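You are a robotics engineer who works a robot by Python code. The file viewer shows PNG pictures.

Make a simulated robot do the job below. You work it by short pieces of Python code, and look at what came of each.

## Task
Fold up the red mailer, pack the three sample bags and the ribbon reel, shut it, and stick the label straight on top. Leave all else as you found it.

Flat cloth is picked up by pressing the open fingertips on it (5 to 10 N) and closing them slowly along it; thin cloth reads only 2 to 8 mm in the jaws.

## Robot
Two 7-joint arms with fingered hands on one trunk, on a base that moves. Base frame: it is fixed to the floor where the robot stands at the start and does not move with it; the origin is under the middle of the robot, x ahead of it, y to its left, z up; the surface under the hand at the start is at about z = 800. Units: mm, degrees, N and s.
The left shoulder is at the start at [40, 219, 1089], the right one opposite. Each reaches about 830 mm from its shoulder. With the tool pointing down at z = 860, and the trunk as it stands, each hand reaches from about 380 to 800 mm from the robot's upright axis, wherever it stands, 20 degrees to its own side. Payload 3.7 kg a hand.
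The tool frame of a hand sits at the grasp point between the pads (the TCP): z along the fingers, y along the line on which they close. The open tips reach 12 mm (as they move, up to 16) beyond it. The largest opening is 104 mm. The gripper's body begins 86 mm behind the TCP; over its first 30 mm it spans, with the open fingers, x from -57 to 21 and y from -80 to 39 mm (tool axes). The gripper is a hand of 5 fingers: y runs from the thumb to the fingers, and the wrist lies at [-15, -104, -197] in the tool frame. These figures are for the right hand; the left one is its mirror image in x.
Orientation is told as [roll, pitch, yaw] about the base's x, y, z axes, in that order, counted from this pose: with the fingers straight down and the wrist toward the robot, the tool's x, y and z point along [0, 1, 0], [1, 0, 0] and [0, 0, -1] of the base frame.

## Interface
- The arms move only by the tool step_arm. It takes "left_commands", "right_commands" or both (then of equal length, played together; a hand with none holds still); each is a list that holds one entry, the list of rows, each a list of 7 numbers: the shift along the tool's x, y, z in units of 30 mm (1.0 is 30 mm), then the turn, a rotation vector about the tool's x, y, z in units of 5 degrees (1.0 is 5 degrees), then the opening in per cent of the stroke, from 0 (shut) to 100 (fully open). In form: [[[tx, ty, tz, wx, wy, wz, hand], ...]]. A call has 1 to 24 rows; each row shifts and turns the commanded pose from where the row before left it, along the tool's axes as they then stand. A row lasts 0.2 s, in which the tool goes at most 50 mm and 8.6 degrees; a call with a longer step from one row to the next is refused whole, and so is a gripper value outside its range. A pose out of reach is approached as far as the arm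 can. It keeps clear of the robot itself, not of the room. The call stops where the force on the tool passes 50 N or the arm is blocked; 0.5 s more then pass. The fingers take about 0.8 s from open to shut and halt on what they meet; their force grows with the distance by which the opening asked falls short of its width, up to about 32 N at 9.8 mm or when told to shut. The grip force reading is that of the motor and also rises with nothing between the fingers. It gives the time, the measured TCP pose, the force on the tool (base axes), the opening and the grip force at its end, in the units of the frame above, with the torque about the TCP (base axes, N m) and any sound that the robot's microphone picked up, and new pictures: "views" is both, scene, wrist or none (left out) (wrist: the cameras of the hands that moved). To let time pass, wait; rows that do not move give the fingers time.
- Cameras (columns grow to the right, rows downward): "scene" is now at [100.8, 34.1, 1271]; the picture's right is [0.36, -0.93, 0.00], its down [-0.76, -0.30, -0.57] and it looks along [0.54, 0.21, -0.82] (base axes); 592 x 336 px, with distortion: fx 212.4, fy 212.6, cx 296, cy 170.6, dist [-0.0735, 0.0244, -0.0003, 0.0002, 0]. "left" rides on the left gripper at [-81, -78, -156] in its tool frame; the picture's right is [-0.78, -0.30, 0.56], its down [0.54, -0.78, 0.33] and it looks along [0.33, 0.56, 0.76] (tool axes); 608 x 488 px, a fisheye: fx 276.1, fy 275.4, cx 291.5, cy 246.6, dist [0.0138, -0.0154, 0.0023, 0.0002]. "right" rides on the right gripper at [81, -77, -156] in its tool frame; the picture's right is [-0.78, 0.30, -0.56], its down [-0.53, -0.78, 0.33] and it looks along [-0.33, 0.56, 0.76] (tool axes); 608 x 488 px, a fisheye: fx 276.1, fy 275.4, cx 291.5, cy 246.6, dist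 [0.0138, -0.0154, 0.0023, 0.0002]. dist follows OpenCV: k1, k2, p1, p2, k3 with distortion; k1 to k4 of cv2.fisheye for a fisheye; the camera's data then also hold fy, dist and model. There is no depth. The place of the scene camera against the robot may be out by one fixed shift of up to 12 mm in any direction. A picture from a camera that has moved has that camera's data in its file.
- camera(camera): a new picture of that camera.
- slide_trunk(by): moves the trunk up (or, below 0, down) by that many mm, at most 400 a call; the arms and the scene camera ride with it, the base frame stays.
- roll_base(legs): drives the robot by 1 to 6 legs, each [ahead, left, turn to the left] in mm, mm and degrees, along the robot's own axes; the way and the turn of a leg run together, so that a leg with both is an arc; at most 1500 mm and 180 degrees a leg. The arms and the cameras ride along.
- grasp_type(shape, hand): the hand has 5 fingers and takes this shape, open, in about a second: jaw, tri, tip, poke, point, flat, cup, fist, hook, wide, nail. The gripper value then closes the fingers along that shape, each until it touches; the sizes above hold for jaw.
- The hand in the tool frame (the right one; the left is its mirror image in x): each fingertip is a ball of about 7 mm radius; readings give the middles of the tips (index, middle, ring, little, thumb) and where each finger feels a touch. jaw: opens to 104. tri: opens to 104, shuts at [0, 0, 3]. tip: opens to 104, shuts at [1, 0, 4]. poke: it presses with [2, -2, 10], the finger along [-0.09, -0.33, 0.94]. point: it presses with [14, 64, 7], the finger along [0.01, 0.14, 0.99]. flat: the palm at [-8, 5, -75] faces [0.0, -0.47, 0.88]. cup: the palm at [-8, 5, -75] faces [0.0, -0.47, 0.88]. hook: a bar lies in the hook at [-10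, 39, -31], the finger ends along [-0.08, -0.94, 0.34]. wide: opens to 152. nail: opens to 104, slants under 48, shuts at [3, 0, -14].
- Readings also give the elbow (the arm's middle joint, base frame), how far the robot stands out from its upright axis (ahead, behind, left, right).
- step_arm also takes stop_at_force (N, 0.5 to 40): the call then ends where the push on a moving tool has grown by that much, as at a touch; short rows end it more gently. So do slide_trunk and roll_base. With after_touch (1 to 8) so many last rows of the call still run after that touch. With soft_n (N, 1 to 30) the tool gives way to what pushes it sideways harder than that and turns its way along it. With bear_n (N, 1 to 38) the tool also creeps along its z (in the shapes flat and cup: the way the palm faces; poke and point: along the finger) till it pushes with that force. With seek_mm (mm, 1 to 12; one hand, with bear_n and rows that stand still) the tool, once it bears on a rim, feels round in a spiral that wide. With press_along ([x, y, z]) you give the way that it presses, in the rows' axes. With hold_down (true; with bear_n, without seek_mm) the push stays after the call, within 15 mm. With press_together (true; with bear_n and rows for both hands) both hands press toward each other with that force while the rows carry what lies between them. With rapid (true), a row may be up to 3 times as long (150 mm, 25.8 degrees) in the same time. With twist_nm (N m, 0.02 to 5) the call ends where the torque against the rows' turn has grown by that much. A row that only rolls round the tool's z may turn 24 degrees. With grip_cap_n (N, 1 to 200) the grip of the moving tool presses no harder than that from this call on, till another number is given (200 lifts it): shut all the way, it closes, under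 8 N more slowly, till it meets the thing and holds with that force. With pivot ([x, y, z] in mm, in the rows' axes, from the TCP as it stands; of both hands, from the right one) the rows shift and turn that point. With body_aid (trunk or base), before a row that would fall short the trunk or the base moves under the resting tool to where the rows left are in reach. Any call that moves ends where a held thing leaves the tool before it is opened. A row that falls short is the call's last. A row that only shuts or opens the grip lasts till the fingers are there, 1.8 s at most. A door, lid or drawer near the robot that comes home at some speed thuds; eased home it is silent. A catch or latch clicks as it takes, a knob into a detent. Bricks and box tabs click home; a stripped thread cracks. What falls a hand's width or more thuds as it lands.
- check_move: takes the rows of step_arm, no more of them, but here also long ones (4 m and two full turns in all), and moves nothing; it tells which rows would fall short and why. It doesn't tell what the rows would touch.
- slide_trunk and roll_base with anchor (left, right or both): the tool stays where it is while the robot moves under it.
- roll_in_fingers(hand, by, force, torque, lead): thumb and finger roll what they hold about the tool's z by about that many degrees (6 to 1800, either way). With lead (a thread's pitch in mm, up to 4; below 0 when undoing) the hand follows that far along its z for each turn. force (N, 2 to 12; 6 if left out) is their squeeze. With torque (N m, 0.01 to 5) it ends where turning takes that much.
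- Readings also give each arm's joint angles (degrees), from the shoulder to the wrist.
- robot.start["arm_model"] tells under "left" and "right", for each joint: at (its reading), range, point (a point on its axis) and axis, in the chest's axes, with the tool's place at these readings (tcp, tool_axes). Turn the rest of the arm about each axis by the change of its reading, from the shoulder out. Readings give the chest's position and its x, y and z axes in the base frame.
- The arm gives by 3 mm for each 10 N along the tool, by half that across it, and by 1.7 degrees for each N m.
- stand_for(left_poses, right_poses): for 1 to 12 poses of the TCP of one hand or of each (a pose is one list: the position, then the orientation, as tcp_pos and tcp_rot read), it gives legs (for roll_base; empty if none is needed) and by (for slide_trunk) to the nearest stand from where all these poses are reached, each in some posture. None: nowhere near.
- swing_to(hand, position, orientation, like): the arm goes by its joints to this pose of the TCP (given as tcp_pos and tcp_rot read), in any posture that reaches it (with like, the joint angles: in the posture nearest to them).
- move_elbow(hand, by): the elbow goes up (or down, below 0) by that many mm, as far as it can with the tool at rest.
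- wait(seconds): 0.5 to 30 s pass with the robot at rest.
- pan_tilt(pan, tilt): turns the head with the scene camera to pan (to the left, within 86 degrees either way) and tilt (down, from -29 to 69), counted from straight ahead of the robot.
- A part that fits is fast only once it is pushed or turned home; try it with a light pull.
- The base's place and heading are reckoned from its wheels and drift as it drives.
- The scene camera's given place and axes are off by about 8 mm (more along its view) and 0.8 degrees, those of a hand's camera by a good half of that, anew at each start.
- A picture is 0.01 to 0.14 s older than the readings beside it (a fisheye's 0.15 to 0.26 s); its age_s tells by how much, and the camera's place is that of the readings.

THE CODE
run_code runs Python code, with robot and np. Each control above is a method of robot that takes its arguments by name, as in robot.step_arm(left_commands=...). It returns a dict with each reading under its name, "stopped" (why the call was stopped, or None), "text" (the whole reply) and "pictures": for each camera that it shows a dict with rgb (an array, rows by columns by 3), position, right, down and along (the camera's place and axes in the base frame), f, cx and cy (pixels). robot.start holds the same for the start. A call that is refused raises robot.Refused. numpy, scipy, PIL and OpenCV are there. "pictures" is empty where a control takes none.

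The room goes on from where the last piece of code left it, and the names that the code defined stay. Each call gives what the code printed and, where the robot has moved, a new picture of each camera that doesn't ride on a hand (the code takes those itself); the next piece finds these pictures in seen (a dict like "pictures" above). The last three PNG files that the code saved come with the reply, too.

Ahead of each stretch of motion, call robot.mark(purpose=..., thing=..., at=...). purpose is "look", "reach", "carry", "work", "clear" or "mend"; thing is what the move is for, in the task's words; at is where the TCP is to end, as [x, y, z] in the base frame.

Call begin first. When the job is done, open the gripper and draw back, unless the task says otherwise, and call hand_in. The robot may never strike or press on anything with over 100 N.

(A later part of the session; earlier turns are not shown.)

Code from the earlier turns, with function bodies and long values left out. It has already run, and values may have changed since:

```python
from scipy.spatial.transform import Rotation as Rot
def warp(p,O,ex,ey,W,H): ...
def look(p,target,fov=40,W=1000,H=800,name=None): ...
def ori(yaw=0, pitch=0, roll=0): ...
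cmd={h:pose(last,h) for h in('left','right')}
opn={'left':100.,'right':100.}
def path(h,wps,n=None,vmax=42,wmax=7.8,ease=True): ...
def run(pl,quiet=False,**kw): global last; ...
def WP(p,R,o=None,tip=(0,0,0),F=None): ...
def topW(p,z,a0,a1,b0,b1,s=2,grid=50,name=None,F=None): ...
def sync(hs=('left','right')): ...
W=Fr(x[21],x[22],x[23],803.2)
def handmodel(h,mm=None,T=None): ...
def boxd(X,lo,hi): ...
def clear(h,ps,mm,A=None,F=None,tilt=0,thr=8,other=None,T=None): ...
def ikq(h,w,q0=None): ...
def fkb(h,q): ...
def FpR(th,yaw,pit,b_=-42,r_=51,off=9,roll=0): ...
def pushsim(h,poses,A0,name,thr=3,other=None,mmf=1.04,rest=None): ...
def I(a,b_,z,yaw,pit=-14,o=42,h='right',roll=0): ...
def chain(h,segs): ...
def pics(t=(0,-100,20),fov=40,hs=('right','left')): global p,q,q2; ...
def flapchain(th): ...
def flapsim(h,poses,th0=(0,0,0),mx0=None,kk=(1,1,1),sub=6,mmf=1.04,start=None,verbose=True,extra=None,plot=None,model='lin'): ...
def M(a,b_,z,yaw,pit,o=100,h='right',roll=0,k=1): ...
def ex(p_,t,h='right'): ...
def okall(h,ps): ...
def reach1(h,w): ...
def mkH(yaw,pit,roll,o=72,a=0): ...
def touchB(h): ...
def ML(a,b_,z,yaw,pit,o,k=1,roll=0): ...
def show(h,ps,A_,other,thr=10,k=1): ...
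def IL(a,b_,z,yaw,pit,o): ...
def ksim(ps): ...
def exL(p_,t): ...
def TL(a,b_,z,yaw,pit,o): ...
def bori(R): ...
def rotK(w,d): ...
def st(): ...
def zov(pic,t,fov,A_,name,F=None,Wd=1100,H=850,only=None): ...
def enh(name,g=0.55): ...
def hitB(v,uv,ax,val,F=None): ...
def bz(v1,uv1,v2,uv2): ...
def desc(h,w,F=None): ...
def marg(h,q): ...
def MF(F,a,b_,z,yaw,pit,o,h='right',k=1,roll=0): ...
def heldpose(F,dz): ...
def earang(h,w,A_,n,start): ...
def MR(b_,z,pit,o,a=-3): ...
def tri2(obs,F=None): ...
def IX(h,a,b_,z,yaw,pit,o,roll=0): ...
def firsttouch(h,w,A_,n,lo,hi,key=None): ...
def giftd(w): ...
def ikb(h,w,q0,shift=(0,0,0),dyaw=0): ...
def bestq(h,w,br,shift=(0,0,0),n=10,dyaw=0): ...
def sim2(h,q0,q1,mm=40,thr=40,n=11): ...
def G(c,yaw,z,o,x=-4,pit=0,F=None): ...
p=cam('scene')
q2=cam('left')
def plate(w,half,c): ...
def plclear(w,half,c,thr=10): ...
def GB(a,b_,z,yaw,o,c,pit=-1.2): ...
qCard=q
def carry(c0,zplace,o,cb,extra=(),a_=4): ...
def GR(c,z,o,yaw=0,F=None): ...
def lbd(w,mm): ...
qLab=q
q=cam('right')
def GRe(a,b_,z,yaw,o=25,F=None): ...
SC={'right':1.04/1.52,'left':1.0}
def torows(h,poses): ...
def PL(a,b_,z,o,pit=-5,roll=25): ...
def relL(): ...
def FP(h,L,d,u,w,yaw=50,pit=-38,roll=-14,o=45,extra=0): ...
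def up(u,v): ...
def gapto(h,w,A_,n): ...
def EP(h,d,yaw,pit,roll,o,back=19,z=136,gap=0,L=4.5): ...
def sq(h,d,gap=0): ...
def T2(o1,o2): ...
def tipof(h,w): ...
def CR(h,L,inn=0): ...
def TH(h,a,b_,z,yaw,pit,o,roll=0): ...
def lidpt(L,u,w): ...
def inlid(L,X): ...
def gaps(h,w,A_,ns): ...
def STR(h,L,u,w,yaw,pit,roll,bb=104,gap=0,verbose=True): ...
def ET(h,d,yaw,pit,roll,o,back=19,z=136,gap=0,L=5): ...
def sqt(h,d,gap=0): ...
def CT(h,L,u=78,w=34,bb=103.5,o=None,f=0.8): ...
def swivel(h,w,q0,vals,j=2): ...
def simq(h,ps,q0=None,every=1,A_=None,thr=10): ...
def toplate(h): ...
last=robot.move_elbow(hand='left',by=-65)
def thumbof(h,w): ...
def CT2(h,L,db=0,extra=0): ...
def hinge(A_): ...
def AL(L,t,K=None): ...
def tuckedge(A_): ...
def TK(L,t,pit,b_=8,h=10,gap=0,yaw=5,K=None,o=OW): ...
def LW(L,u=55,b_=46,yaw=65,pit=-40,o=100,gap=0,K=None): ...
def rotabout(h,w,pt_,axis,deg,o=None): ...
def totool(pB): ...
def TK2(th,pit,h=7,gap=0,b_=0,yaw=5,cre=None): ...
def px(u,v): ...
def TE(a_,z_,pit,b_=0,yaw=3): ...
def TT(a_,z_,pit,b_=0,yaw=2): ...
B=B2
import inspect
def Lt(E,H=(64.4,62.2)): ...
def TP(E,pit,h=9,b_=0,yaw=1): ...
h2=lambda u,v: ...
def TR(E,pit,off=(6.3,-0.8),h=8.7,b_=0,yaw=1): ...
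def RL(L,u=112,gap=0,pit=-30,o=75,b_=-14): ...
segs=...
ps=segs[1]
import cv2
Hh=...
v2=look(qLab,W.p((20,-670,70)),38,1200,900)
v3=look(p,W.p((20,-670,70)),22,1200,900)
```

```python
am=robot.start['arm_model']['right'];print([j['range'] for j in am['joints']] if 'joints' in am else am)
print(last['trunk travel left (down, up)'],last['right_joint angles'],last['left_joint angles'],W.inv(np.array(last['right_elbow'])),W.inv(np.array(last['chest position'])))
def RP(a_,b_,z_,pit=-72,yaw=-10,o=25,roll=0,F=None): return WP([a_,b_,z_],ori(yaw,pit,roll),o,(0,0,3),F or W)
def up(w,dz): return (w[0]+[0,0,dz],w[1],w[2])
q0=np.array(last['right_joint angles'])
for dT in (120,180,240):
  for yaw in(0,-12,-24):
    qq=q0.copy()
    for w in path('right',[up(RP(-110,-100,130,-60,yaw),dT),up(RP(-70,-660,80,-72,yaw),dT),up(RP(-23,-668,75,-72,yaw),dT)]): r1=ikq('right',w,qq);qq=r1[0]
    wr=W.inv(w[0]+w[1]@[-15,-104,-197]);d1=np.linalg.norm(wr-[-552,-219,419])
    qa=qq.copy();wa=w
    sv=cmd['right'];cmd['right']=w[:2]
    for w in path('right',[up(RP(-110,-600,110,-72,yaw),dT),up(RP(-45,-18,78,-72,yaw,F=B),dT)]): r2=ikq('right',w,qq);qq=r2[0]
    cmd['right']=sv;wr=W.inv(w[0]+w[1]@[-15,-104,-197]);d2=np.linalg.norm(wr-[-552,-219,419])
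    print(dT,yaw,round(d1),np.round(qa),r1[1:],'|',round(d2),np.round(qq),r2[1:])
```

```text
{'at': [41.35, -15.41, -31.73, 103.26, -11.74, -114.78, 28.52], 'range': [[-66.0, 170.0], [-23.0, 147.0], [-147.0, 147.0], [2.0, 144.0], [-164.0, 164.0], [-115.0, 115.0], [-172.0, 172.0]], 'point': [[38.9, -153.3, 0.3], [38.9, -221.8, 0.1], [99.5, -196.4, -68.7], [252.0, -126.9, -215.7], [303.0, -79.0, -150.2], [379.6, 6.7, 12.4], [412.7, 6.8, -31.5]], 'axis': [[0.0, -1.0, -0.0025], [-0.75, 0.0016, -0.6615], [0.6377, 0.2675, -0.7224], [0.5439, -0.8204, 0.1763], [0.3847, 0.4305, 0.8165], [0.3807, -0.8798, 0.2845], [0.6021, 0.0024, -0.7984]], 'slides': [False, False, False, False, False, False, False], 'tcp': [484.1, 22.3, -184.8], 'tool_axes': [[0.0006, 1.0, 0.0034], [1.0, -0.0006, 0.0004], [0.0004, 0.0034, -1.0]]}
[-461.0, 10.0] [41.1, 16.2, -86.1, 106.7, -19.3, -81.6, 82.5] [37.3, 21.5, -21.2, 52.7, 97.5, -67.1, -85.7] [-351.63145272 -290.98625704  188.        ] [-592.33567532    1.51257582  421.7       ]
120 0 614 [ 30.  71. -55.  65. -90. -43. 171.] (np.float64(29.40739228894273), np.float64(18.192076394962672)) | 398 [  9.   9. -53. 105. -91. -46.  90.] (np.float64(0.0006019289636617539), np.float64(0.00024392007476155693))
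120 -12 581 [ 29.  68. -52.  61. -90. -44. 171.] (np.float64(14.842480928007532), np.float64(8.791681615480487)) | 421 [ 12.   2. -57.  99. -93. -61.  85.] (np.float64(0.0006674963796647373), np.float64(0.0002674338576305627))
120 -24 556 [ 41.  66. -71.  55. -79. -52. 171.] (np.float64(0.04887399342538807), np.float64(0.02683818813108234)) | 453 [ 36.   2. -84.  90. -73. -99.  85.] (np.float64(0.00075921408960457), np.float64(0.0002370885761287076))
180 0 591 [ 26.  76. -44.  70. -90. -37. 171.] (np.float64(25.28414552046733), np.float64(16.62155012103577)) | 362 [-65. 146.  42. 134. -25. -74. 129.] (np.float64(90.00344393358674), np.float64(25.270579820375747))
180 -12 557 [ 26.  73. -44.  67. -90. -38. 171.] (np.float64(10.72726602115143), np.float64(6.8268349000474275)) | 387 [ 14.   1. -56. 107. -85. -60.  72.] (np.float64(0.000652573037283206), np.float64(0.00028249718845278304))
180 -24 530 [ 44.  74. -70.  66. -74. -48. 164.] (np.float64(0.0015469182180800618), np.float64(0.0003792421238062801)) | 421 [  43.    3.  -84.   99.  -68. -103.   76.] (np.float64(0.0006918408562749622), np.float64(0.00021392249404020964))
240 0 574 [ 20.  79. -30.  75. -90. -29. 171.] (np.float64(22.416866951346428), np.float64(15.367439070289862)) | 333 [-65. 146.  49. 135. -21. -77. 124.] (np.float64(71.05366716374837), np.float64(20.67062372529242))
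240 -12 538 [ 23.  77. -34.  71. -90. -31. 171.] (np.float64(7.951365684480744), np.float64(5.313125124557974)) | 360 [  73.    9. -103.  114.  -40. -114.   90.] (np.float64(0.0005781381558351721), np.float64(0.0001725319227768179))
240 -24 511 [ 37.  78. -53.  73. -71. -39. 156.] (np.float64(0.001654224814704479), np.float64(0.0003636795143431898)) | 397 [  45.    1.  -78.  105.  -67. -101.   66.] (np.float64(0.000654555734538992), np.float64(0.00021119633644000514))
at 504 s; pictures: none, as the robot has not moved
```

```python
RNG=np.array(am['range'])
def scan(h,w,dT=0,n=60,seed=0):
    rs=np.random.RandomState(seed);out=[]
    for i in range(n):
        x0=RNG[:,0]+(RNG[:,1]-RNG[:,0])*rs.uniform(.15,.85,7)
        r1=ikq(h,up(w,dT),x0)
        if r1[1]<0.1 and r1[2]<0.1:
            qq=r1[0];el=W.inv(fkb(h,qq)[1][3])-[0,0,dT];out.append((el[2],qq,el,np.minimum(qq-RNG[:,0],RNG[:,1]-qq).min()))
    out.sort(key=lambda t:t[0]);prev=None
    for e,qq,el,m in out:
        if prev is None or np.abs(qq-prev).max()>15:
            if m>4: print('   ',np.round(qq),'elbow',np.round(el),'margin',round(m))
            prev=qq
for dT,yaw in((100,-25),(160,-15),(160,-30),(220,-20)):
    print(dT,yaw,'dispenser');scan('right',RP(-23,-668,75,-72,yaw),dT,50)
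    print(' box');scan('right',RP(-45,-18,78,-72,yaw,F=B),dT,30)
```

```text
margin 49
    [ 25.  58. -40.  51.  81.  45.  -8.] elbow [-474. -486.  168.] margin 49
    [  61.   17.  111.   51.   51.  -69. -129.] elbow [-303. -336.  171.] margin 36
    [ 32.  62. -56.  51.  92.  50.  -9.] elbow [-466. -494.  187.] margin 49
    [ 43.  64. -78.  51. 103.  56.  -8.] elbow [-452. -499.  209.] margin 49
 box
    [ 15.  -5. -60.  86.  82.  77. -94.] elbow [-468. -177.   20.] margin 18
    [ 15.  -5. -60.  86. -97. -77.  86.] elbow [-467. -178.   21.] margin 18
    [  1. -16. -43.  86.  62.  59. -88.] elbow [-536. -122.   21.] margin 7
    [ 15.  -5. -61.  86.  84.  78. -94.] elbow [-464. -180.   21.] margin 18
    [  -1.  -18.  -40.   86. -123.  -56.   94.] elbow [-546. -110.   25.] margin 5
    [ 19.  -3. -65.  86. -92. -82.  86.] elbow [-447. -189.   26.] margin 20
    [ 25.  -0. -73.  86. -85. -89.  86.] elbow [-416. -202.   38.] margin 23
160 -15 dispenser
    [ 29.  29.  45.  55. -68.  39.  74.] elbow [-420. -391.   32.] margin 52
    [ 23.  35.  32.  55. -46.  33.  67.] elbow [-448. -415.   36.] margin 53
    [  35.   24.   57.   55.   95.  -48. -103.] elbow [-389. -370.   38.] margin 47
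    [ 22.  37.  29.  55. -40.  31.  64.] elbow [-454. -422.   38.] margin 53
    [  36.   24.   59.   55.   93.  -49. -103.] elbow [-385. -368.   40.] margin 47
    [ 20.  40.  23.  55. -28.  29.  57.] elbow [-464. -433.   45.] margin 53
    [ 42.  21.  68.  55. -98.  55.  77.] elbow [-362. -357.   52.] margin 44
    [  42.   21.   69.   55.   81.  -55. -103.] elbow [-362. -357.   52.] margin 44
    [17. 47. 11. 55. -1. 27. 43.] elbow [-480. -455.   62.] margin 53
    [  46.   20.   75.   55.   75.  -59. -104.] elbow [-348. -352.   62.] margin 43
    [17. 47. 10. 55.  2. 27. 41.] elbow [-482. -458.   64.] margin 53
    [  50.   19.   81.   55.   68.  -63. -106.] elbow [-335. -349.   75.] margin 42
    [  16.   54.   -3.   55. -152.  -29. -154.] elbow [-491. -478.   87.] margin 12
    [16. 56. -6. 55. 34. 30. 23.] elbow [-493. -482.   93.] margin 53
    [  17.   57.  -10.   55. -140.  -31. -160.] elbow [-493. -487.  100.] margin 12
    [ 17.  58. -11.  55.  42.  31.  19.] elbow [-494. -488.  103.] margin 53
    [  61.   19.  100.   55.   48.  -73. -112.] elbow [-305. -350.  119.] margin 42
    [  20.   62.  -23.   55. -124.  -35. -167.] elbow [-493. -499.  122.] margin 5
    [ 21.  63. -26.  55.  58.  36.  12.] elbow [-493. -501.  126.] margin 53
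    [  64.   20.  104.   55.   44.  -75. -114.] elbow [-301. -352.  129.] margin 40
    [ 21.  64. -28.  55.  61.  37.  11.] elbow [-493. -503.  130.] margin 53
    [ 32.  69. -51.  55.  77.  43.   7.] elbow [-485. -513.  159.] margin 53
    [ 49.  72. -79.  55.  90.  50.   6.] elbow [-472. -517.  186.] margin 53
 box
    [   8.   -5.  -51.  103.   84.   55. -104.] elbow [-503. -179.  -48.] margin 18
    [ 11.  -2. -54. 103. -92. -60.  76.] elbow [-486. -193.  -46.] margin 21
    [  -2.  -14.  -41.  103. -108.  -42.   80.] elbow [-549. -133.  -43.] margin 9
    [ 15.   0. -58. 103. -88. -65.  76.] elbow [-465. -208.  -42.] margin 23
    [  20.    3.  -63.  103.   96.   71. -104.] elbow [-442. -222.  -34.] margin 26
    [ 21.   4. -64. 103. -84. -72.  77.] elbow [-438. -224.  -32.] margin 27
    [ 24.   5. -68. 103. -81. -76.  77.] elbow [-421. -233.  -25.] margin 28
160 -30 dispenser
    [ 28.  20.  46.  66. -70.  23.  68.] elbow [-409. -344.    9.] margin 43
    [ 20.  29.  30.  66. -23.  13.  38.] elbow [-451. -386.   12.] margin 52
    [18. 32. 25. 66. -1. 12. 21.] elbow [-461. -399.   17.] margin 55
    [  36.   14.   59.   66.   91.  -33. -108.] elbow [-373. -317.   22.] margin 37
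    [ 39.  12.  63.  66. -93.  36.  72.] elbow [-361. -310.   29.] margin 35
    [ 15.  39.  16.  66.  40.  15. -10.] elbow [-479. -425.   31.] margin 62
    [  43.   11.   70.   66.   80.  -41. -109.] elbow [-344. -302.   41.] margin 34
    [ 14.  44.   9.  66.  59.  19. -22.] elbow [-488. -443.   45.] margin 64
    [ 13.  52.  -4.  66.  80.  27. -30.] elbow [-497. -470.   74.] margin 64
    [  54.    8.   87.   66.   66.  -53. -114.] elbow [-306. -291.   82.] margin 31
    [ 14.  55. -11.  66.  86.  31. -31.] elbow [-499. -481.   89.] margin 64
    [ 16.  58. -17.  66. -89. -34. 149.] elbow [-498. -489.  101.] margin 23
    [ 16.  59. -18.  66.  92.  35. -31.] elbow [-498. -490.  104.] margin 64
    [ 18.  61. -24.  66. -84. -38. 149.] elbow [-497. -496.  115.] margin 23
    [  70.   10.  109.   66.   47.  -66. -125.] elbow [-272. -302.  149.] margin 33
    [ 29.  68. -48.  66. -73. -46. 152.] elbow [-487. -511.  153.] margin 20
    [ 30.  68. -50.  66. 107.  47. -28.] elbow [-486. -512.  155.] margin 57
    [ 34.  69. -55.  66. -71. -49. 153.] elbow [-483. -513.  162.] margin 19
    [ 40.  71. -66.  66. 113.  51. -26.] elbow [-478. -516.  174.] margin 51
    [ 41.  71. -67.  66. -67. -51. 154.] elbow [-477. -516.  175.] margin 18
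    [ 43.  71. -70.  66. 114.  52. -25.] elbow [-475. -516.  178.] margin 50
    [ 46.  71. -74.  66. -65. -53. 155.] elbow [-474. -517.  181.] margin 17
 box
    [  16.  -10.  -58.   91.   83.   78. -105.] elbow [-459. -151.  -32.] margin 13
    [ 17. -10. -58.  91. -97. -78.  75.] elbow [-458. -151.  -32.] margin 13
    [   5.  -19.  -46.   91.   68.   64. -101.] elbow [-515. -107.  -32.] margin 4
    [ 18.  -9. -60.  91. -95. -80.  74.] elbow [-451. -156.  -30.] margin 14
    [  19.   -8.  -61.   91.   86.   82. -106.] elbow [-444. -160.  -29.] margin 15
    [ 20.  -8. -61.  91. -93. -82.  74.] elbow [-443. -161.  -28.] margin 15
    [ 22.  -7. -64.  91. -90. -85.  74.] elbow [-429. -168.  -24.] margin 16
    [  41.   -1.  -84.   91.  -71. -106.   78.] elbow [-347. -197.   25.] margin 9
220 -20 dispenser
    [ 26.  30.  39.  68. -78.  26.  91.] elbow [-429. -394.  -31.] margin 53
    [ 32.  25.  47.  68.  90. -34. -87.] elbow [-402. -372.  -30.] margin 48
    [ 23.  33.  34.  68. -69.  22.  88.] elbow [-443. -407.  -29.] margin 56
    [ 20.  39.  27.  68. -51.  16.  78.] elbow [-464. -428.  -20.] margin 62
    [ 39.  20.  58.  69.  78. -43. -89.] elbow [-368. -349.  -18.] margin 43
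    [ 18.  41.  25.  68. -42.  15.  72.] elbow [-470. -435.  -16.] margin 64
    [  43.   18.   63.   68. -107.   47.   90.] elbow [-352. -340.   -9.] margin 41
    [ 16.  45.  19.  68. -14.  12.  52.] elbow [-484. -452.   -3.] margin 66
    [15. 48. 15. 68.  5. 12. 36.] elbow [-491. -462.    5.] margin 66
    [14. 51. 11. 68. 22. 13. 23.] elbow [-497. -470.   14.] margin 66
    [  14.   51.   11.   68. -156.  -13. -158.] elbow [-497. -471.   15.] margin 8
    [13. 53.  8. 68. 36. 14. 13.] elbow [-501. -478.   23.] margin 66
    [ 55.  14.  79.  69.  59. -59. -97.] elbow [-310. -321.   31.] margin 37
    [13. 55.  5. 68. 45. 15.  6.] elbow [-504. -483.   31.] margin 66
    [ 56.  14.  80.  68.  58. -60. -98.] elbow [-307. -321.   35.] margin 37
    [12. 57.  3. 68. 51. 16.  3.] elbow [-506. -487.   36.] margin 66
    [ 14.  65. -11.  68.  75.  25.  -9.] elbow [-512. -508.   72.] margin 66
    [  67.   13.   95.   69.   45.  -69. -106.] elbow [-280. -319.   82.] margin 36
    [  71.   14.  100.   69.   40.  -72. -109.] elbow [-274. -321.   99.] margin 37
    [ 33.  76. -50.  68.  96.  38. -11.] elbow [-503. -526.  133.] margin 66
    [ 37.  77. -55.  68.  98.  40. -11.] elbow [-502. -527.  138.] margin 66
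    [ 42.  78. -62.  68.  99.  41. -11.] elbow [-500. -528.  144.] margin 65
 box
    [  7. -14. -47. 107. -96. -54.  64.] elbow [-505. -128.  -97.] margin 9
    [  16.   -7.  -55.  107.   92.   66. -117.] elbow [-460. -165.  -95.] margin 16
    [ 17.  -7. -56. 107. -87. -67.  63.] elbow [-455. -169.  -94.] margin 16
    [  25.   -2.  -63.  107.   99.   76. -116.] elbow [-417. -194.  -82.] margin 21
    [ 25.  -2. -63. 107. -81. -77.  64.] elbow [-416. -194.  -81.] margin 21
    [  25.   -2.  -63.  107.  100.   77. -115.] elbow [-413. -196.  -80.] margin 21
    [ 28.  -0. -66. 107. -78. -81.  65.] elbow [-400. -203.  -73.] margin 23
    [ 45.   5. -81. 107. -65. -99.  71.] elbow [-330. -231.  -19.] margin 16
at 504 s; pictures: none, as the robot has not moved
```

```python
def RQ(a_,b_,z_,tilt=15,yaw=-27,o=25,F=None,ly=0,rl=0):
    R=Rot.from_euler('z',ly,degrees=True).as_matrix()@Rot.from_euler('y',tilt,degrees=True).as_matrix()@Rot.from_euler('x',rl,degrees=True).as_matrix()@ori(yaw,-86,0)
    return WP([a_,b_,z_],R,o,(0,0,3),F or W)
def info(w,mm=None):
    N_,X,r_=handmodel('right',w[2]*1.04 if mm is None else mm);Xw=W.inv(w[0]+X@w[1].T)
    d=boxd(Xw,[-4,-735,-3],[108,-615,75])-r_;wl=Xw[:,1]-r_+750;tr=boxd(Xw,[-154,-682,-3],[-26,-264,14])-r_;tb=boxd(Xw,[-162.5,-800,-22],[340,270,-2.3])-r_
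    return f"wrist {np.round(W.inv(w[0]+w[1]@[-15,-104,-197]))} cam {np.round(W.inv(w[0]+w[1]@[81,-77,-156]))} disp {N_[d.argmin()]} {d.min():.0f} wall {wl.min():.0f} tray {N_[tr.argmin()]} {tr.min():.0f} table {N_[tb.argmin()]} {tb.min():.0f}"
print(sorted(set(handmodel('right',20)[0])))
for tilt in(12,18,24):
    w=RQ(-22,-670,75,tilt);print(tilt,desc('right',w,W),info(w))
    w=RQ(-43,-18,78,tilt,F=B);print('  ',desc('right',w),info(w,2),clear('right',w,2,AL(90,90),thr=15))
dT=180
wm=RQ(-110,-520,135,22,-24,60)
ps=path('right',[RL(90,112,35,pit=-32,o=68,b_=5),RP(-135,-200,140,-52,-10,65),wm])
qq=simq('right',ps,every=4);print(okall('right',ps))
sv=cmd['right'];cmd['right']=wm[:2]
for d in(60,120,180): r1=ikq('right',up(wm,d),qq);qq=r1[0];print(np.round(qq),np.round(r1[1:],1))
cmd['right']=up(wm,dT)[:2]
ps2=path('right',[up(RQ(-60,-660,80,18),dT),up(RQ(-22,-670,75,18),dT),up(RQ(-110,-640,115,18),dT),up(RQ(-130,-300,130,18),dT),up(RQ(-43,-18,110,18,F=B),dT),up(RQ(-43,-18,78,18,F=B),dT)])
simq('right',ps2,qq,every=3);cmd['right']=sv
```

```text
['cam', 'idx', 'idxP', 'lit', 'litP', 'mid', 'midP', 'palm', 'ring', 'ringP', 'thb', 'thbP', 'then', 'wrist']
12 idx [ -14. -666.   94.] mid [ -20. -681.   95.] thb [ -27. -669.   55.] ori [-20. -74.  -7.] o 25 wrist [-228. -589.   27.] cam [-143. -523.   33.] disp idx 14 wall 41 tray cam -12 table cam 5
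   idx [-35. -14.  97.] mid [-41. -29.  98.] thb [-48. -17.  58.] ori [-20. -74.  -7.] o 25 wrist [-314.   76.   30.] cam [-237.  151.   36.] disp lit 606 wall 728 tray lit 255 table thbP 51 F:thb -6, lid:thb -7, tuck:thb -7
18 idx [ -12. -666.   93.] mid [ -18. -681.   94.] thb [ -29. -669.   55.] ori [-22. -68.  -5.] o 25 wrist [-231. -589.   49.] cam [-146. -523.   46.] disp idx 12 wall 41 tray cam 2 table cam 19
   idx [-33. -14.  96.] mid [-39. -29.  97.] thb [-50. -17.  58.] ori [-22. -68.  -5.] o 25 wrist [-318.   75.   52.] cam [-241.  150.   49.] disp lit 606 wall 728 tray lit 256 table thbP 55 F:thb -5, lid:thb -5, tuck:thb -5
24 idx [ -10. -666.   91.] mid [ -16. -681.   94.] thb [ -31. -669.   56.] ori [-23. -62.  -4.] o 25 wrist [-233. -589.   71.] cam [-149. -523.   59.] disp idx 11 wall 41 tray cam 17 table cam 33
   idx [-31. -14.  94.] mid [-37. -29.  97.] thb [-52. -17.  59.] ori [-23. -62.  -4.] o 25 wrist [-319.   75.   74.] cam [-243.  150.   62.] disp lit 605 wall 729 tray lit 258 table thbP 60 F:thb -2, lid:thb -2, tuck:thb -2
  idx [-47.   7.  84.] mid [-46. -10.  83.] thb [-123.    0.   45.] ori [  0. -28.   1.] o 68 | [ 41.  17. -86. 108. -21. -82.  83.] | 
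  idx [ -59. -110.  152.] mid [ -61. -127.  152.] thb [-122. -108.   97.] ori [ -1. -42.  -7.] o 66 | [ 40.  33. -87. 122. -37. -88.  88.] | 
  idx [ -79. -259.  172.] mid [ -83. -276.  172.] thb [-128. -251.  107.] ori [ -1. -53. -16.] o 65 | [ 37.  54. -87. 125. -50. -86. 103.] | 
  idx [ -88. -396.  172.] mid [ -94. -412.  173.] thb [-131. -391.  106.] ori [ -9. -59. -15.] o 62 | [ 36.  70. -87. 117. -56. -79. 119.] | 
  idx [ -94. -535.  169.] mid [-101. -550.  171.] thb [-131. -533.  101.] ori [-19. -64. -11.] o 60 | [ 36.  76. -87.  98. -63. -74. 137.] | 
  idx [ -95. -551.  168.] mid [-102. -565.  170.] thb [-131. -549.  100.] ori [-21. -64. -10.] o 60 | [ 36.  76. -87.  95. -63. -73. 139.] | 
True
[ 39.  84. -84. 105. -59. -69. 134.] [0. 0.]
[ 43.  90. -80. 113. -54. -64. 129.] [0. 0.]
[ 47.  96. -75. 119. -46. -58. 123.] [0. 0.]
  idx [ -98. -572.  342.] mid [-105. -587.  344.] thb [-135. -570.  270.] ori [-21. -65. -10.] o 64 | [ 46.  97. -76. 115. -50. -57. 128.] | 
  idx [ -86. -677.  290.] mid [ -94. -691.  291.] thb [-108. -678.  243.] ori [-22. -67. -11.] o 35 | [ 45.  88. -78.  87. -64. -52. 149.] | 
  idx [ -50. -702.  281.] mid [ -59. -716.  283.] thb [ -68. -703.  244.] ori [-22. -68. -11.] o 25 | [ 49.  80. -77.  74. -69. -47. 153.] | 
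  idx [-124. -650.  316.] mid [-132. -665.  317.] thb [-142. -652.  279.] ori [-22. -68. -11.] o 25 | [ 46.  96. -80. 100. -60. -57. 145.] | 
  idx [-128. -555.  323.] mid [-136. -569.  324.] thb [-146. -556.  286.] ori [-22. -68. -11.] o 25 | [ 46.  97. -80. 119. -52. -68. 127.] | 
  idx [-115. -429.  327.] mid [-123. -443.  328.] thb [-133. -430.  289.] ori [-22. -68. -11.] o 25 | [ 47.  83. -79. 135. -47. -84. 103.] | 
  idx [ -94. -312.  328.] mid [-103. -326.  329.] thb [-113. -314.  290.] ori [-22. -68. -11.] o 25 | [  49.   59.  -81.  137.  -50. -100.   81.] | 
  idx [ -67. -179.  325.] mid [ -75. -194.  327.] thb [ -85. -182.  288.] ori [-22. -68.  -9.] o 25 | [  52.   31.  -84.  128.  -55. -109.   66.] | 
  idx [-42. -57. 319.] mid [-49. -72. 320.] thb [-60. -60. 282.] ori [-22. -68.  -7.] o 25 | [  53.    8.  -86.  111.  -57. -111.   63.] | 
  idx [-33. -14. 295.] mid [-39. -29. 297.] thb [-50. -17. 258.] ori [-22. -68.  -5.] o 25 | [  52.    2.  -88.  101.  -58. -109.   68.] | 
  idx [-33. -14. 276.] mid [-39. -29. 277.] thb [-50. -17. 238.] ori [-22. -68.  -5.] o 25 | [  50.    2.  -89.   99.  -59. -108.   70.] |
at 504 s; pictures: scene
```

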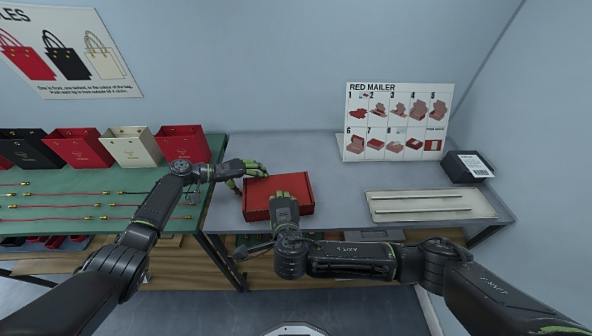

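```python
for tilt,rl,yaw in((15,6,-24),(12,10,-24),(16,8,-24),(20,4,-24)):
    w=RQ(-22,-670,75,tilt,yaw,rl=rl);print(tilt,rl,desc('right',w,W),info(w),np.round(ikq('right',up(w,dT),[49,80,-77,74,-69,-47,153])[0]))
def LP(a_,b_,z_,pit=-3,yaw=-76,o=30,roll=0): return WP([a_,b_,z_],ori(yaw,pit,roll),o,(0,0,3),B)
sync()
wl=LP(42,35,125)
pl_=path('left',[IX('left',62,33,95,76,-26,95),wl],n=len(ps))
ql=simq('left',pl_,every=3,A_=AL(90,90),thr=20);print([giftd(w) for w in pl_[::4]])
for d in(60,120,180): r1=ikq('left',up(wl,d),ql);ql=r1[0];print(np.round(ql),np.round(r1[1:],1))
for w in(LP(40,-18,70),LP(-40,-18,70)): print(desc('left',w),np.round(ikq('left',up(w,dT),ql)[0]))
for tilt,z_ in((22,84),(28,82)):
    w=RQ(-43,-18,z_,tilt,-24,F=B);print(clear('right',w,2,AL(90,90),thr=60,other=('left',LP(40,-18,70),31)),np.round(ikq('right',up(w,dT),[50,2,-89,99,-59,-108,70])[0]))
```

```text
15 6 idx [ -13. -668.   93.] mid [ -19. -683.   93.] thb [ -28. -667.   55.] ori [ -2. -70. -23.] o 25 wrist [-232. -591.   46.] cam [-148. -523.   56.] disp idx 14 wall 37 tray cam 13 table cam 29 [ 50.  75. -76.  67. -70. -46. 162.]
12 10 idx [ -14. -669.   94.] mid [ -20. -684.   92.] thb [ -27. -666.   55.] ori [ 12. -71. -37.] o 25 wrist [-229. -585.   41.] cam [-145. -520.   60.] disp idx 15 wall 36 tray cam 16 table wrist 30 [ 49.  74. -76.  67. -68. -49. 163.]
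16 8 idx [ -12. -668.   93.] mid [ -19. -684.   93.] thb [ -29. -667.   55.] ori [  2. -68. -27.] o 25 wrist [-231. -588.   53.] cam [-147. -522.   63.] disp idx 13 wall 37 tray cam 21 table cam 37 [ 50.  76. -76.  69. -68. -45. 160.]
20 4 idx [ -11. -667.   93.] mid [ -17. -682.   93.] thb [ -30. -668.   56.] ori [-11. -66. -14.] o 25 wrist [-234. -594.   62.] cam [-151. -525.   63.] disp idx 12 wall 38 tray cam 20 table cam 36 [ 51.  77. -76.  69. -70. -41. 158.]
  idx [62. 33. 68.] mid [79. 36. 67.] thb [ 46. 134.  10.] ori [ -0. -30. -77.] o 99 | [ 37.  22. -21.  53.  97. -67. -85.] | table:thb 5, base:thb 19, K:idx -2, lid:idx -2, oL:thb 17
  idx [62. 33. 93.] mid [79. 36. 92.] thb [ 44. 133.  43.] ori [ -0. -27. -76.] o 96 | [ 37.  25. -24.  63.  93. -66. -74.] | oL:thb 17, sL:thb 19
  idx [ 60.  35. 104.] mid [ 76.  38. 103.] thb [ 43. 126.  69.] ori [  0. -21. -76.] o 82 | [ 40.  27. -27.  68.  88. -66. -64.] | eKL:thb 16, oL:thb 11, sL:thb 11, iL:thb 17
  idx [ 56.  33. 114.] mid [ 72.  36. 114.] thb [ 42. 112.  92.] ori [  0. -16. -76.] o 67 | [ 43.  27. -30.  71.  83. -68. -56.] | 
  idx [ 51.  27. 122.] mid [ 67.  31. 121.] thb [ 40.  94. 110.] ori [ -0. -11. -76.] o 52 | [ 47.  26. -34.  74.  78. -71. -48.] | 
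  idx [ 45.  17. 126.] mid [ 61.  22. 125.] thb [ 38.  70. 121.] ori [  0.  -6. -76.] o 37 | [ 50.  24. -38.  74.  73. -74. -42.] | 
  idx [ 42.  12. 126.] mid [ 58.  16. 125.] thb [ 36.  58. 123.] ori [  0.  -3. -76.] o 30 | [ 52.  23. -40.  74.  71. -75. -40.] | 
[110, 121, 138, 165, 197]
[ 57.  23. -39.  77.  72. -81. -35.] [0. 0.]
[ 63.  23. -37.  77.  74. -86. -31.] [0. 0.]
[ 70.  22. -36.  75.  76. -91. -28.] [0. 0.]
idx [ 40. -41.  71.] mid [ 56. -37.  70.] thb [34.  5. 68.] ori [ -0.  -3. -76.] o 30 [ 66.  16. -40.  74.  71. -84. -27.]
idx [-40. -41.  71.] mid [-24. -37.  70.] thb [-46.   5.  68.] ori [ -0.  -3. -76.] o 30 [ 59.  21. -40.  97.  70. -87. -13.]
F:thb 3, lid:thb 3, tuck:thb 3, dR:lit 57, other:idx 52 [  50.    4.  -87.  104.  -55. -106.   68.]
F:thb 4, lid:thb 4, tuck:thb 4, dR:lit 57, other:idx 51 [  51.    3.  -84.  106.  -49. -107.   63.]
at 504 s; pictures: none, as the robot has not moved
```

```python
sync()
wm=RQ(-115,-545,135,20,-24,68,rl=4)
ps=path('right',[RL(90,112,35,pit=-31,o=68,b_=0),RP(-135,-200,140,-52,-10,68),wm])
pl_=path('left',[IX('left',62,38,105,76,-22,94),LP(45,45,128,-8,o=50),wl],n=len(ps))
simq('left',pl_,every=3,A_=AL(90,90),thr=20)
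if okall('right',ps) and okall('left',pl_):
    robot.mark(purpose='reach',thing="label",at=[float(v) for v in ps[-1][0]])
    run({'right':ps,'left':pl_});st();pics((0,0,60),40)
```

```text
idx [62. 34. 67.] mid [79. 37. 67.] thb [ 46. 135.  10.] ori [ -0. -30. -77.] o 100 | [ 37.  22. -21.  53.  97. -67. -85.] | table:thb 5, K:idx -2, lid:idx -2, oL:thb 18
  idx [62. 38. 90.] mid [79. 40. 90.] thb [ 44. 139.  42.] ori [ -0. -26. -77.] o 97 | [ 38.  25. -24.  62.  93. -67. -74.] | 
  idx [ 62.  39. 107.] mid [ 78.  42. 106.] thb [ 43. 139.  69.] ori [  0. -21. -76.] o 92 | [ 40.  27. -27.  68.  88. -67. -65.] | 
  idx [ 58.  33. 120.] mid [ 74.  36. 120.] thb [ 41. 121.  95.] ori [  0. -16. -76.] o 77 | [ 43.  27. -30.  72.  83. -69. -56.] | 
  idx [ 51.  19. 131.] mid [ 68.  23. 130.] thb [ 39.  95. 116.] ori [ -0. -12. -76.] o 62 | [ 47.  26. -34.  74.  78. -71. -48.] | 
  idx [ 46.  12. 131.] mid [ 62.  16. 130.] thb [ 37.  73. 124.] ori [ -0.  -7. -76.] o 46 | [ 50.  24. -37.  75.  74. -73. -42.] | 
  idx [ 42.  12. 126.] mid [ 58.  16. 125.] thb [ 36.  58. 123.] ori [ -0.  -3. -76.] o 30 | [ 52.  23. -40.  74.  71. -75. -40.] | 
right W [-121.8 -544.6  137.6] err [-4.3 -0.8  1.4] 0.4 F [-0.  -0.4 -1. ] open 72.6 grip 0.1
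left W [-24.6  78.3 116.9] err [ -2.4  -3.1 -11.1] 1.7 F [-0.8  0.1 -0.4] open 30.0 grip 0.1
time: 508.8 | left joints allow a turn about the tool's z of: [50.0, -150.0] | right joints allow a turn about the tool's z of: [320.0, -90.0]
left [[38.1, 8.3, 113.0], [54.7, 11.5, 113.0], [71.2, 15.5, 117.3], [86.3, 17.2, 128.8], [34.2, 53.8, 113.7]] [] F [-0.8  0.2 -0.4] T [0.02 0.02 0.01]
right [[-105.6, -578.4, 173.6], [-113.4, -592.5, 175.1], [-125.1, -604.7, 179.0], [-141.9, -611.7, 187.3], [-142.1, -571.5, 96.5]] [] F [-0.1 -0.4 -1. ] T [ 0.01 -0.   -0.01]
at 509 s; pictures: scene, z.png, r.png, l.png
```

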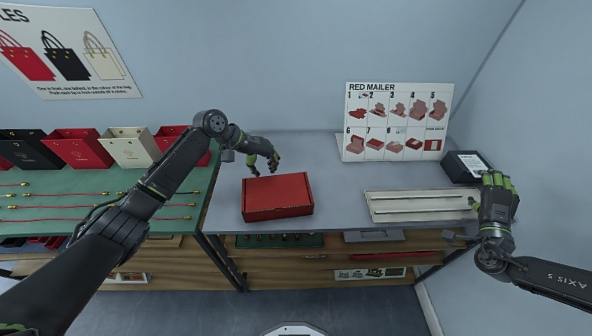

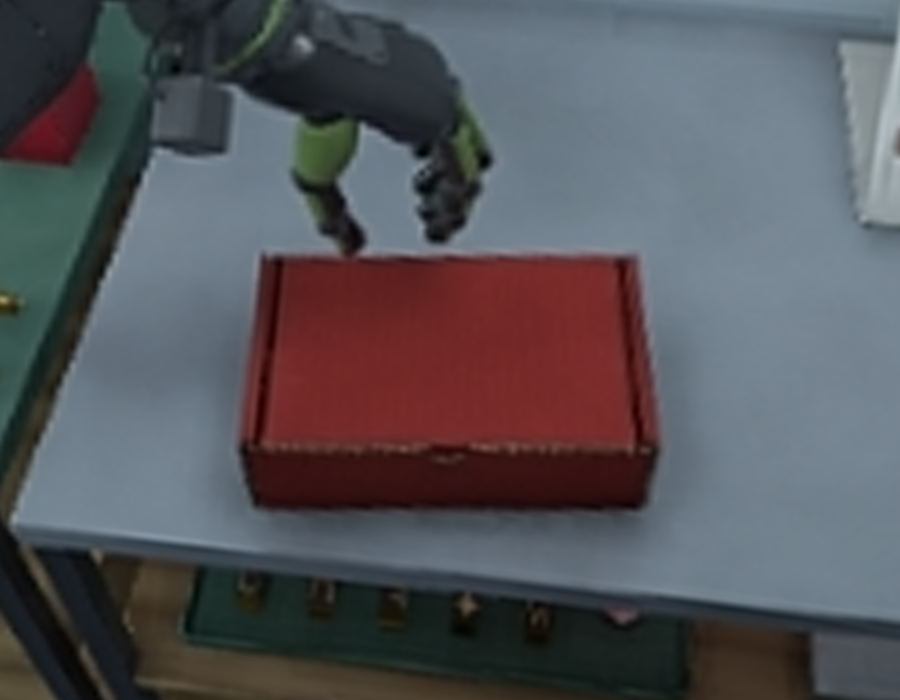

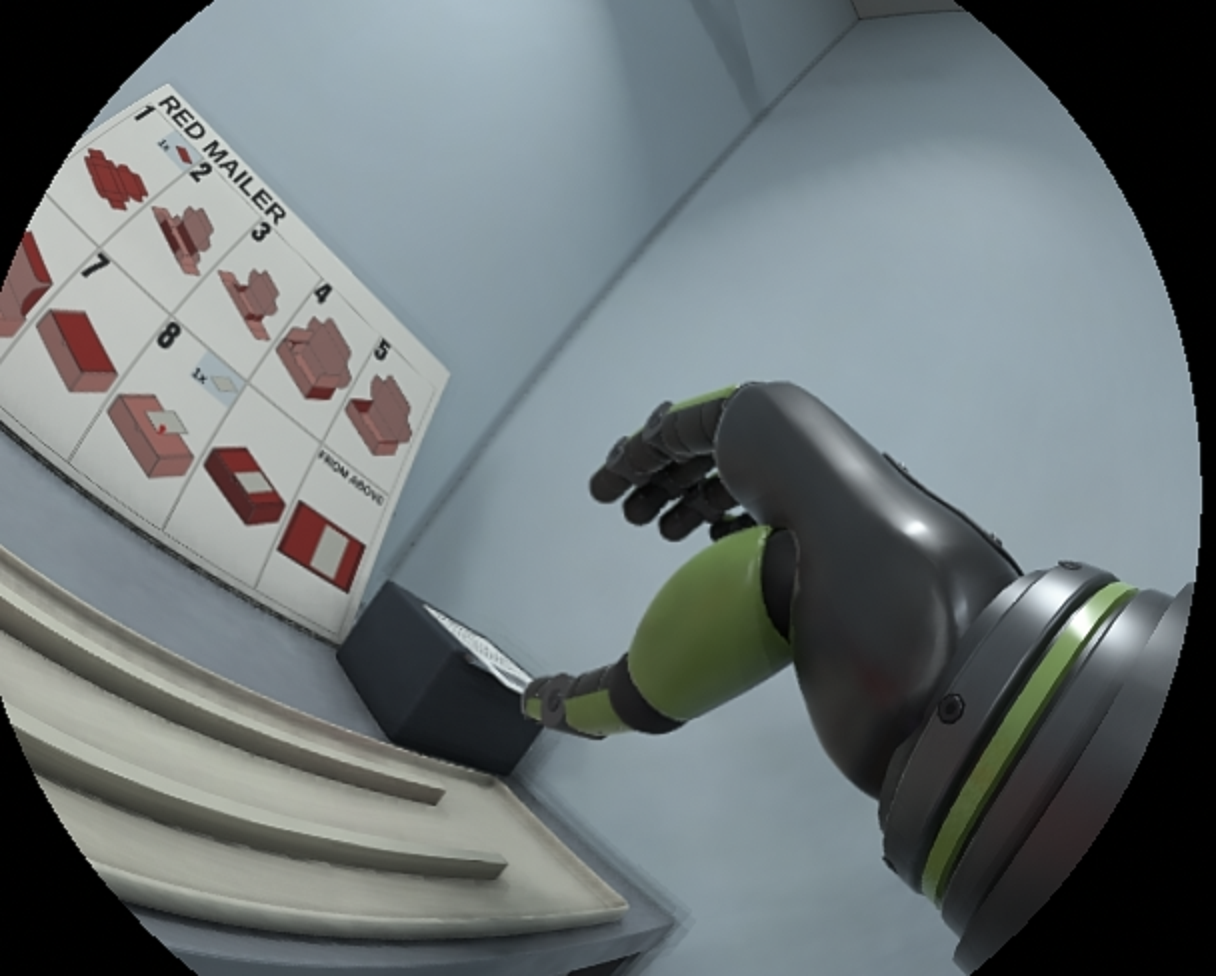

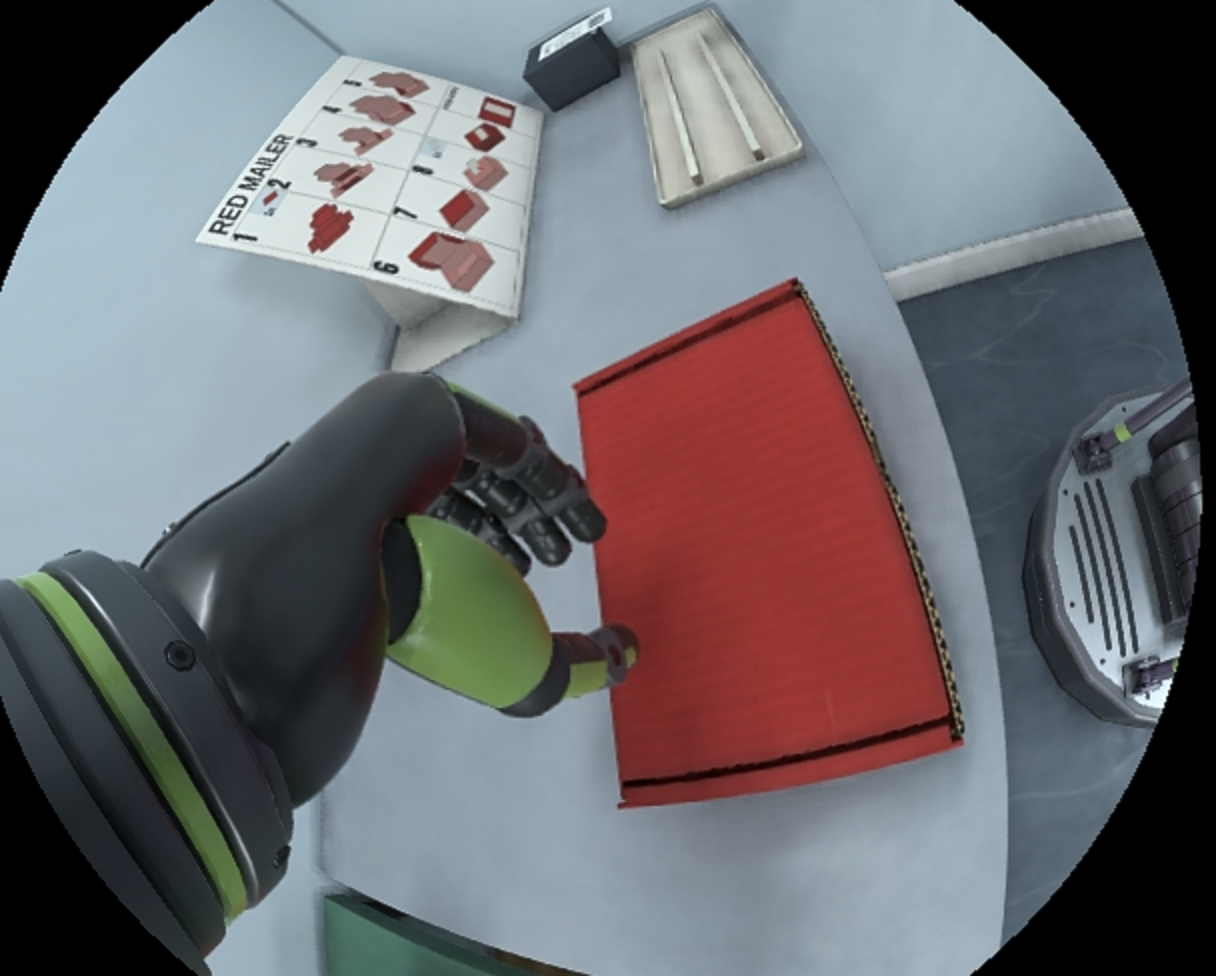

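```python
pHi,qA,qBoxL=p,q,q2
robot.mark(purpose='reach',thing="label",at=[float(v) for v in cmd['right'][0]])
last=robot.slide_trunk(by=-180,anchor='both');print(last['stopped'],last['trunk travel left (down, up)'])
last=robot.grasp_type(shape='tri',hand='right');SC['right']=1;opn['right']=100;sync()
print(last['text']);st();pics((0,0,60),40)
look(q,W.p((10,-670,70)),32,1200,900,'z.png');None
```

```text
None [-281.0, 190.0]
time: 512.9
left_tcp_pos: [402.8, 571.2, 918.1]
left_tcp_rot: [0.1, -0.8, -63.7]
left_ft_force: [0.7, 0.1, -0.7]
left_ft_torque: [-0.03, 0.0, 0.01]
left_opening: 30.0
left_grip_force: 0.1
left_shape: jaw
left_fingertips: [[-5.3, 23.0, 4.0], [10.1, 23.8, 4.4], [27.1, 23.9, 0.1], [42.1, 26.0, -11.4], [0.1, -22.2, 2.7]]
left_joint angles: [70.5, 21.2, -38.2, 75.7, 75.5, -91.7, -27.3]
left_elbow: [144.7, 784.4, 959.8]
right_tcp_pos: [371.7, -58.9, 941.0]
right_tcp_rot: [-11.2, -65.4, -8.1]
right_ft_force: [0.6, 0.6, 0.5]
right_ft_torque: [0.0, 0.0, 0.03]
right_opening: 96.2
right_grip_force: 0.0
right_shape: tri
right_fingertips: [[8.0, 56.7, 2.9], [-9.1, 58.7, 4.1], [-25.4, -6.5, -53.1], [-35.7, -9.2, -56.6], [-0.4, -59.0, 2.4]]
right_joint angles: [46.1, 98.9, -74.6, 116.9, -46.2, -58.0, 130.1]
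right_elbow: [-89.4, -94.9, 1067.4]
trunk travel left (down, up): [-281.0, 190.0]
robot x, y, heading: [-152.7, 432.3, 4.8]
stands out: [635.0, 407.0, 398.0, 598.0]
chest position: [-152.4, 434.6, 1043.2]
chest axes: [[0.9964, 0.0844, -0.0012], [-0.0844, 0.9964, 0.0015], [0.0013, -0.0014, 1.0]]
head pan, tilt: [0.0, 48.0]
left [[39.4, 8.6, 111.2], [54.6, 11.5, 110.9], [71.1, 15.5, 115.2], [86.1, 17.2, 126.7], [33.9, 53.8, 111.9]] [] F [ 0.7 -0.1 -0.7] T [-0.03  0.01  0.01]
right [[-99.2, -579.1, 187.5], [-106.3, -594.6, 190.2], [-183.8, -570.7, 155.6], [-192.8, -577.4, 155.4], [-149.0, -569.1, 83.2]] [] F [0.7 0.5 0.5] T [0.   0.   0.03]
at 513 s; pictures: scene, r.png, l.png, z.png
```

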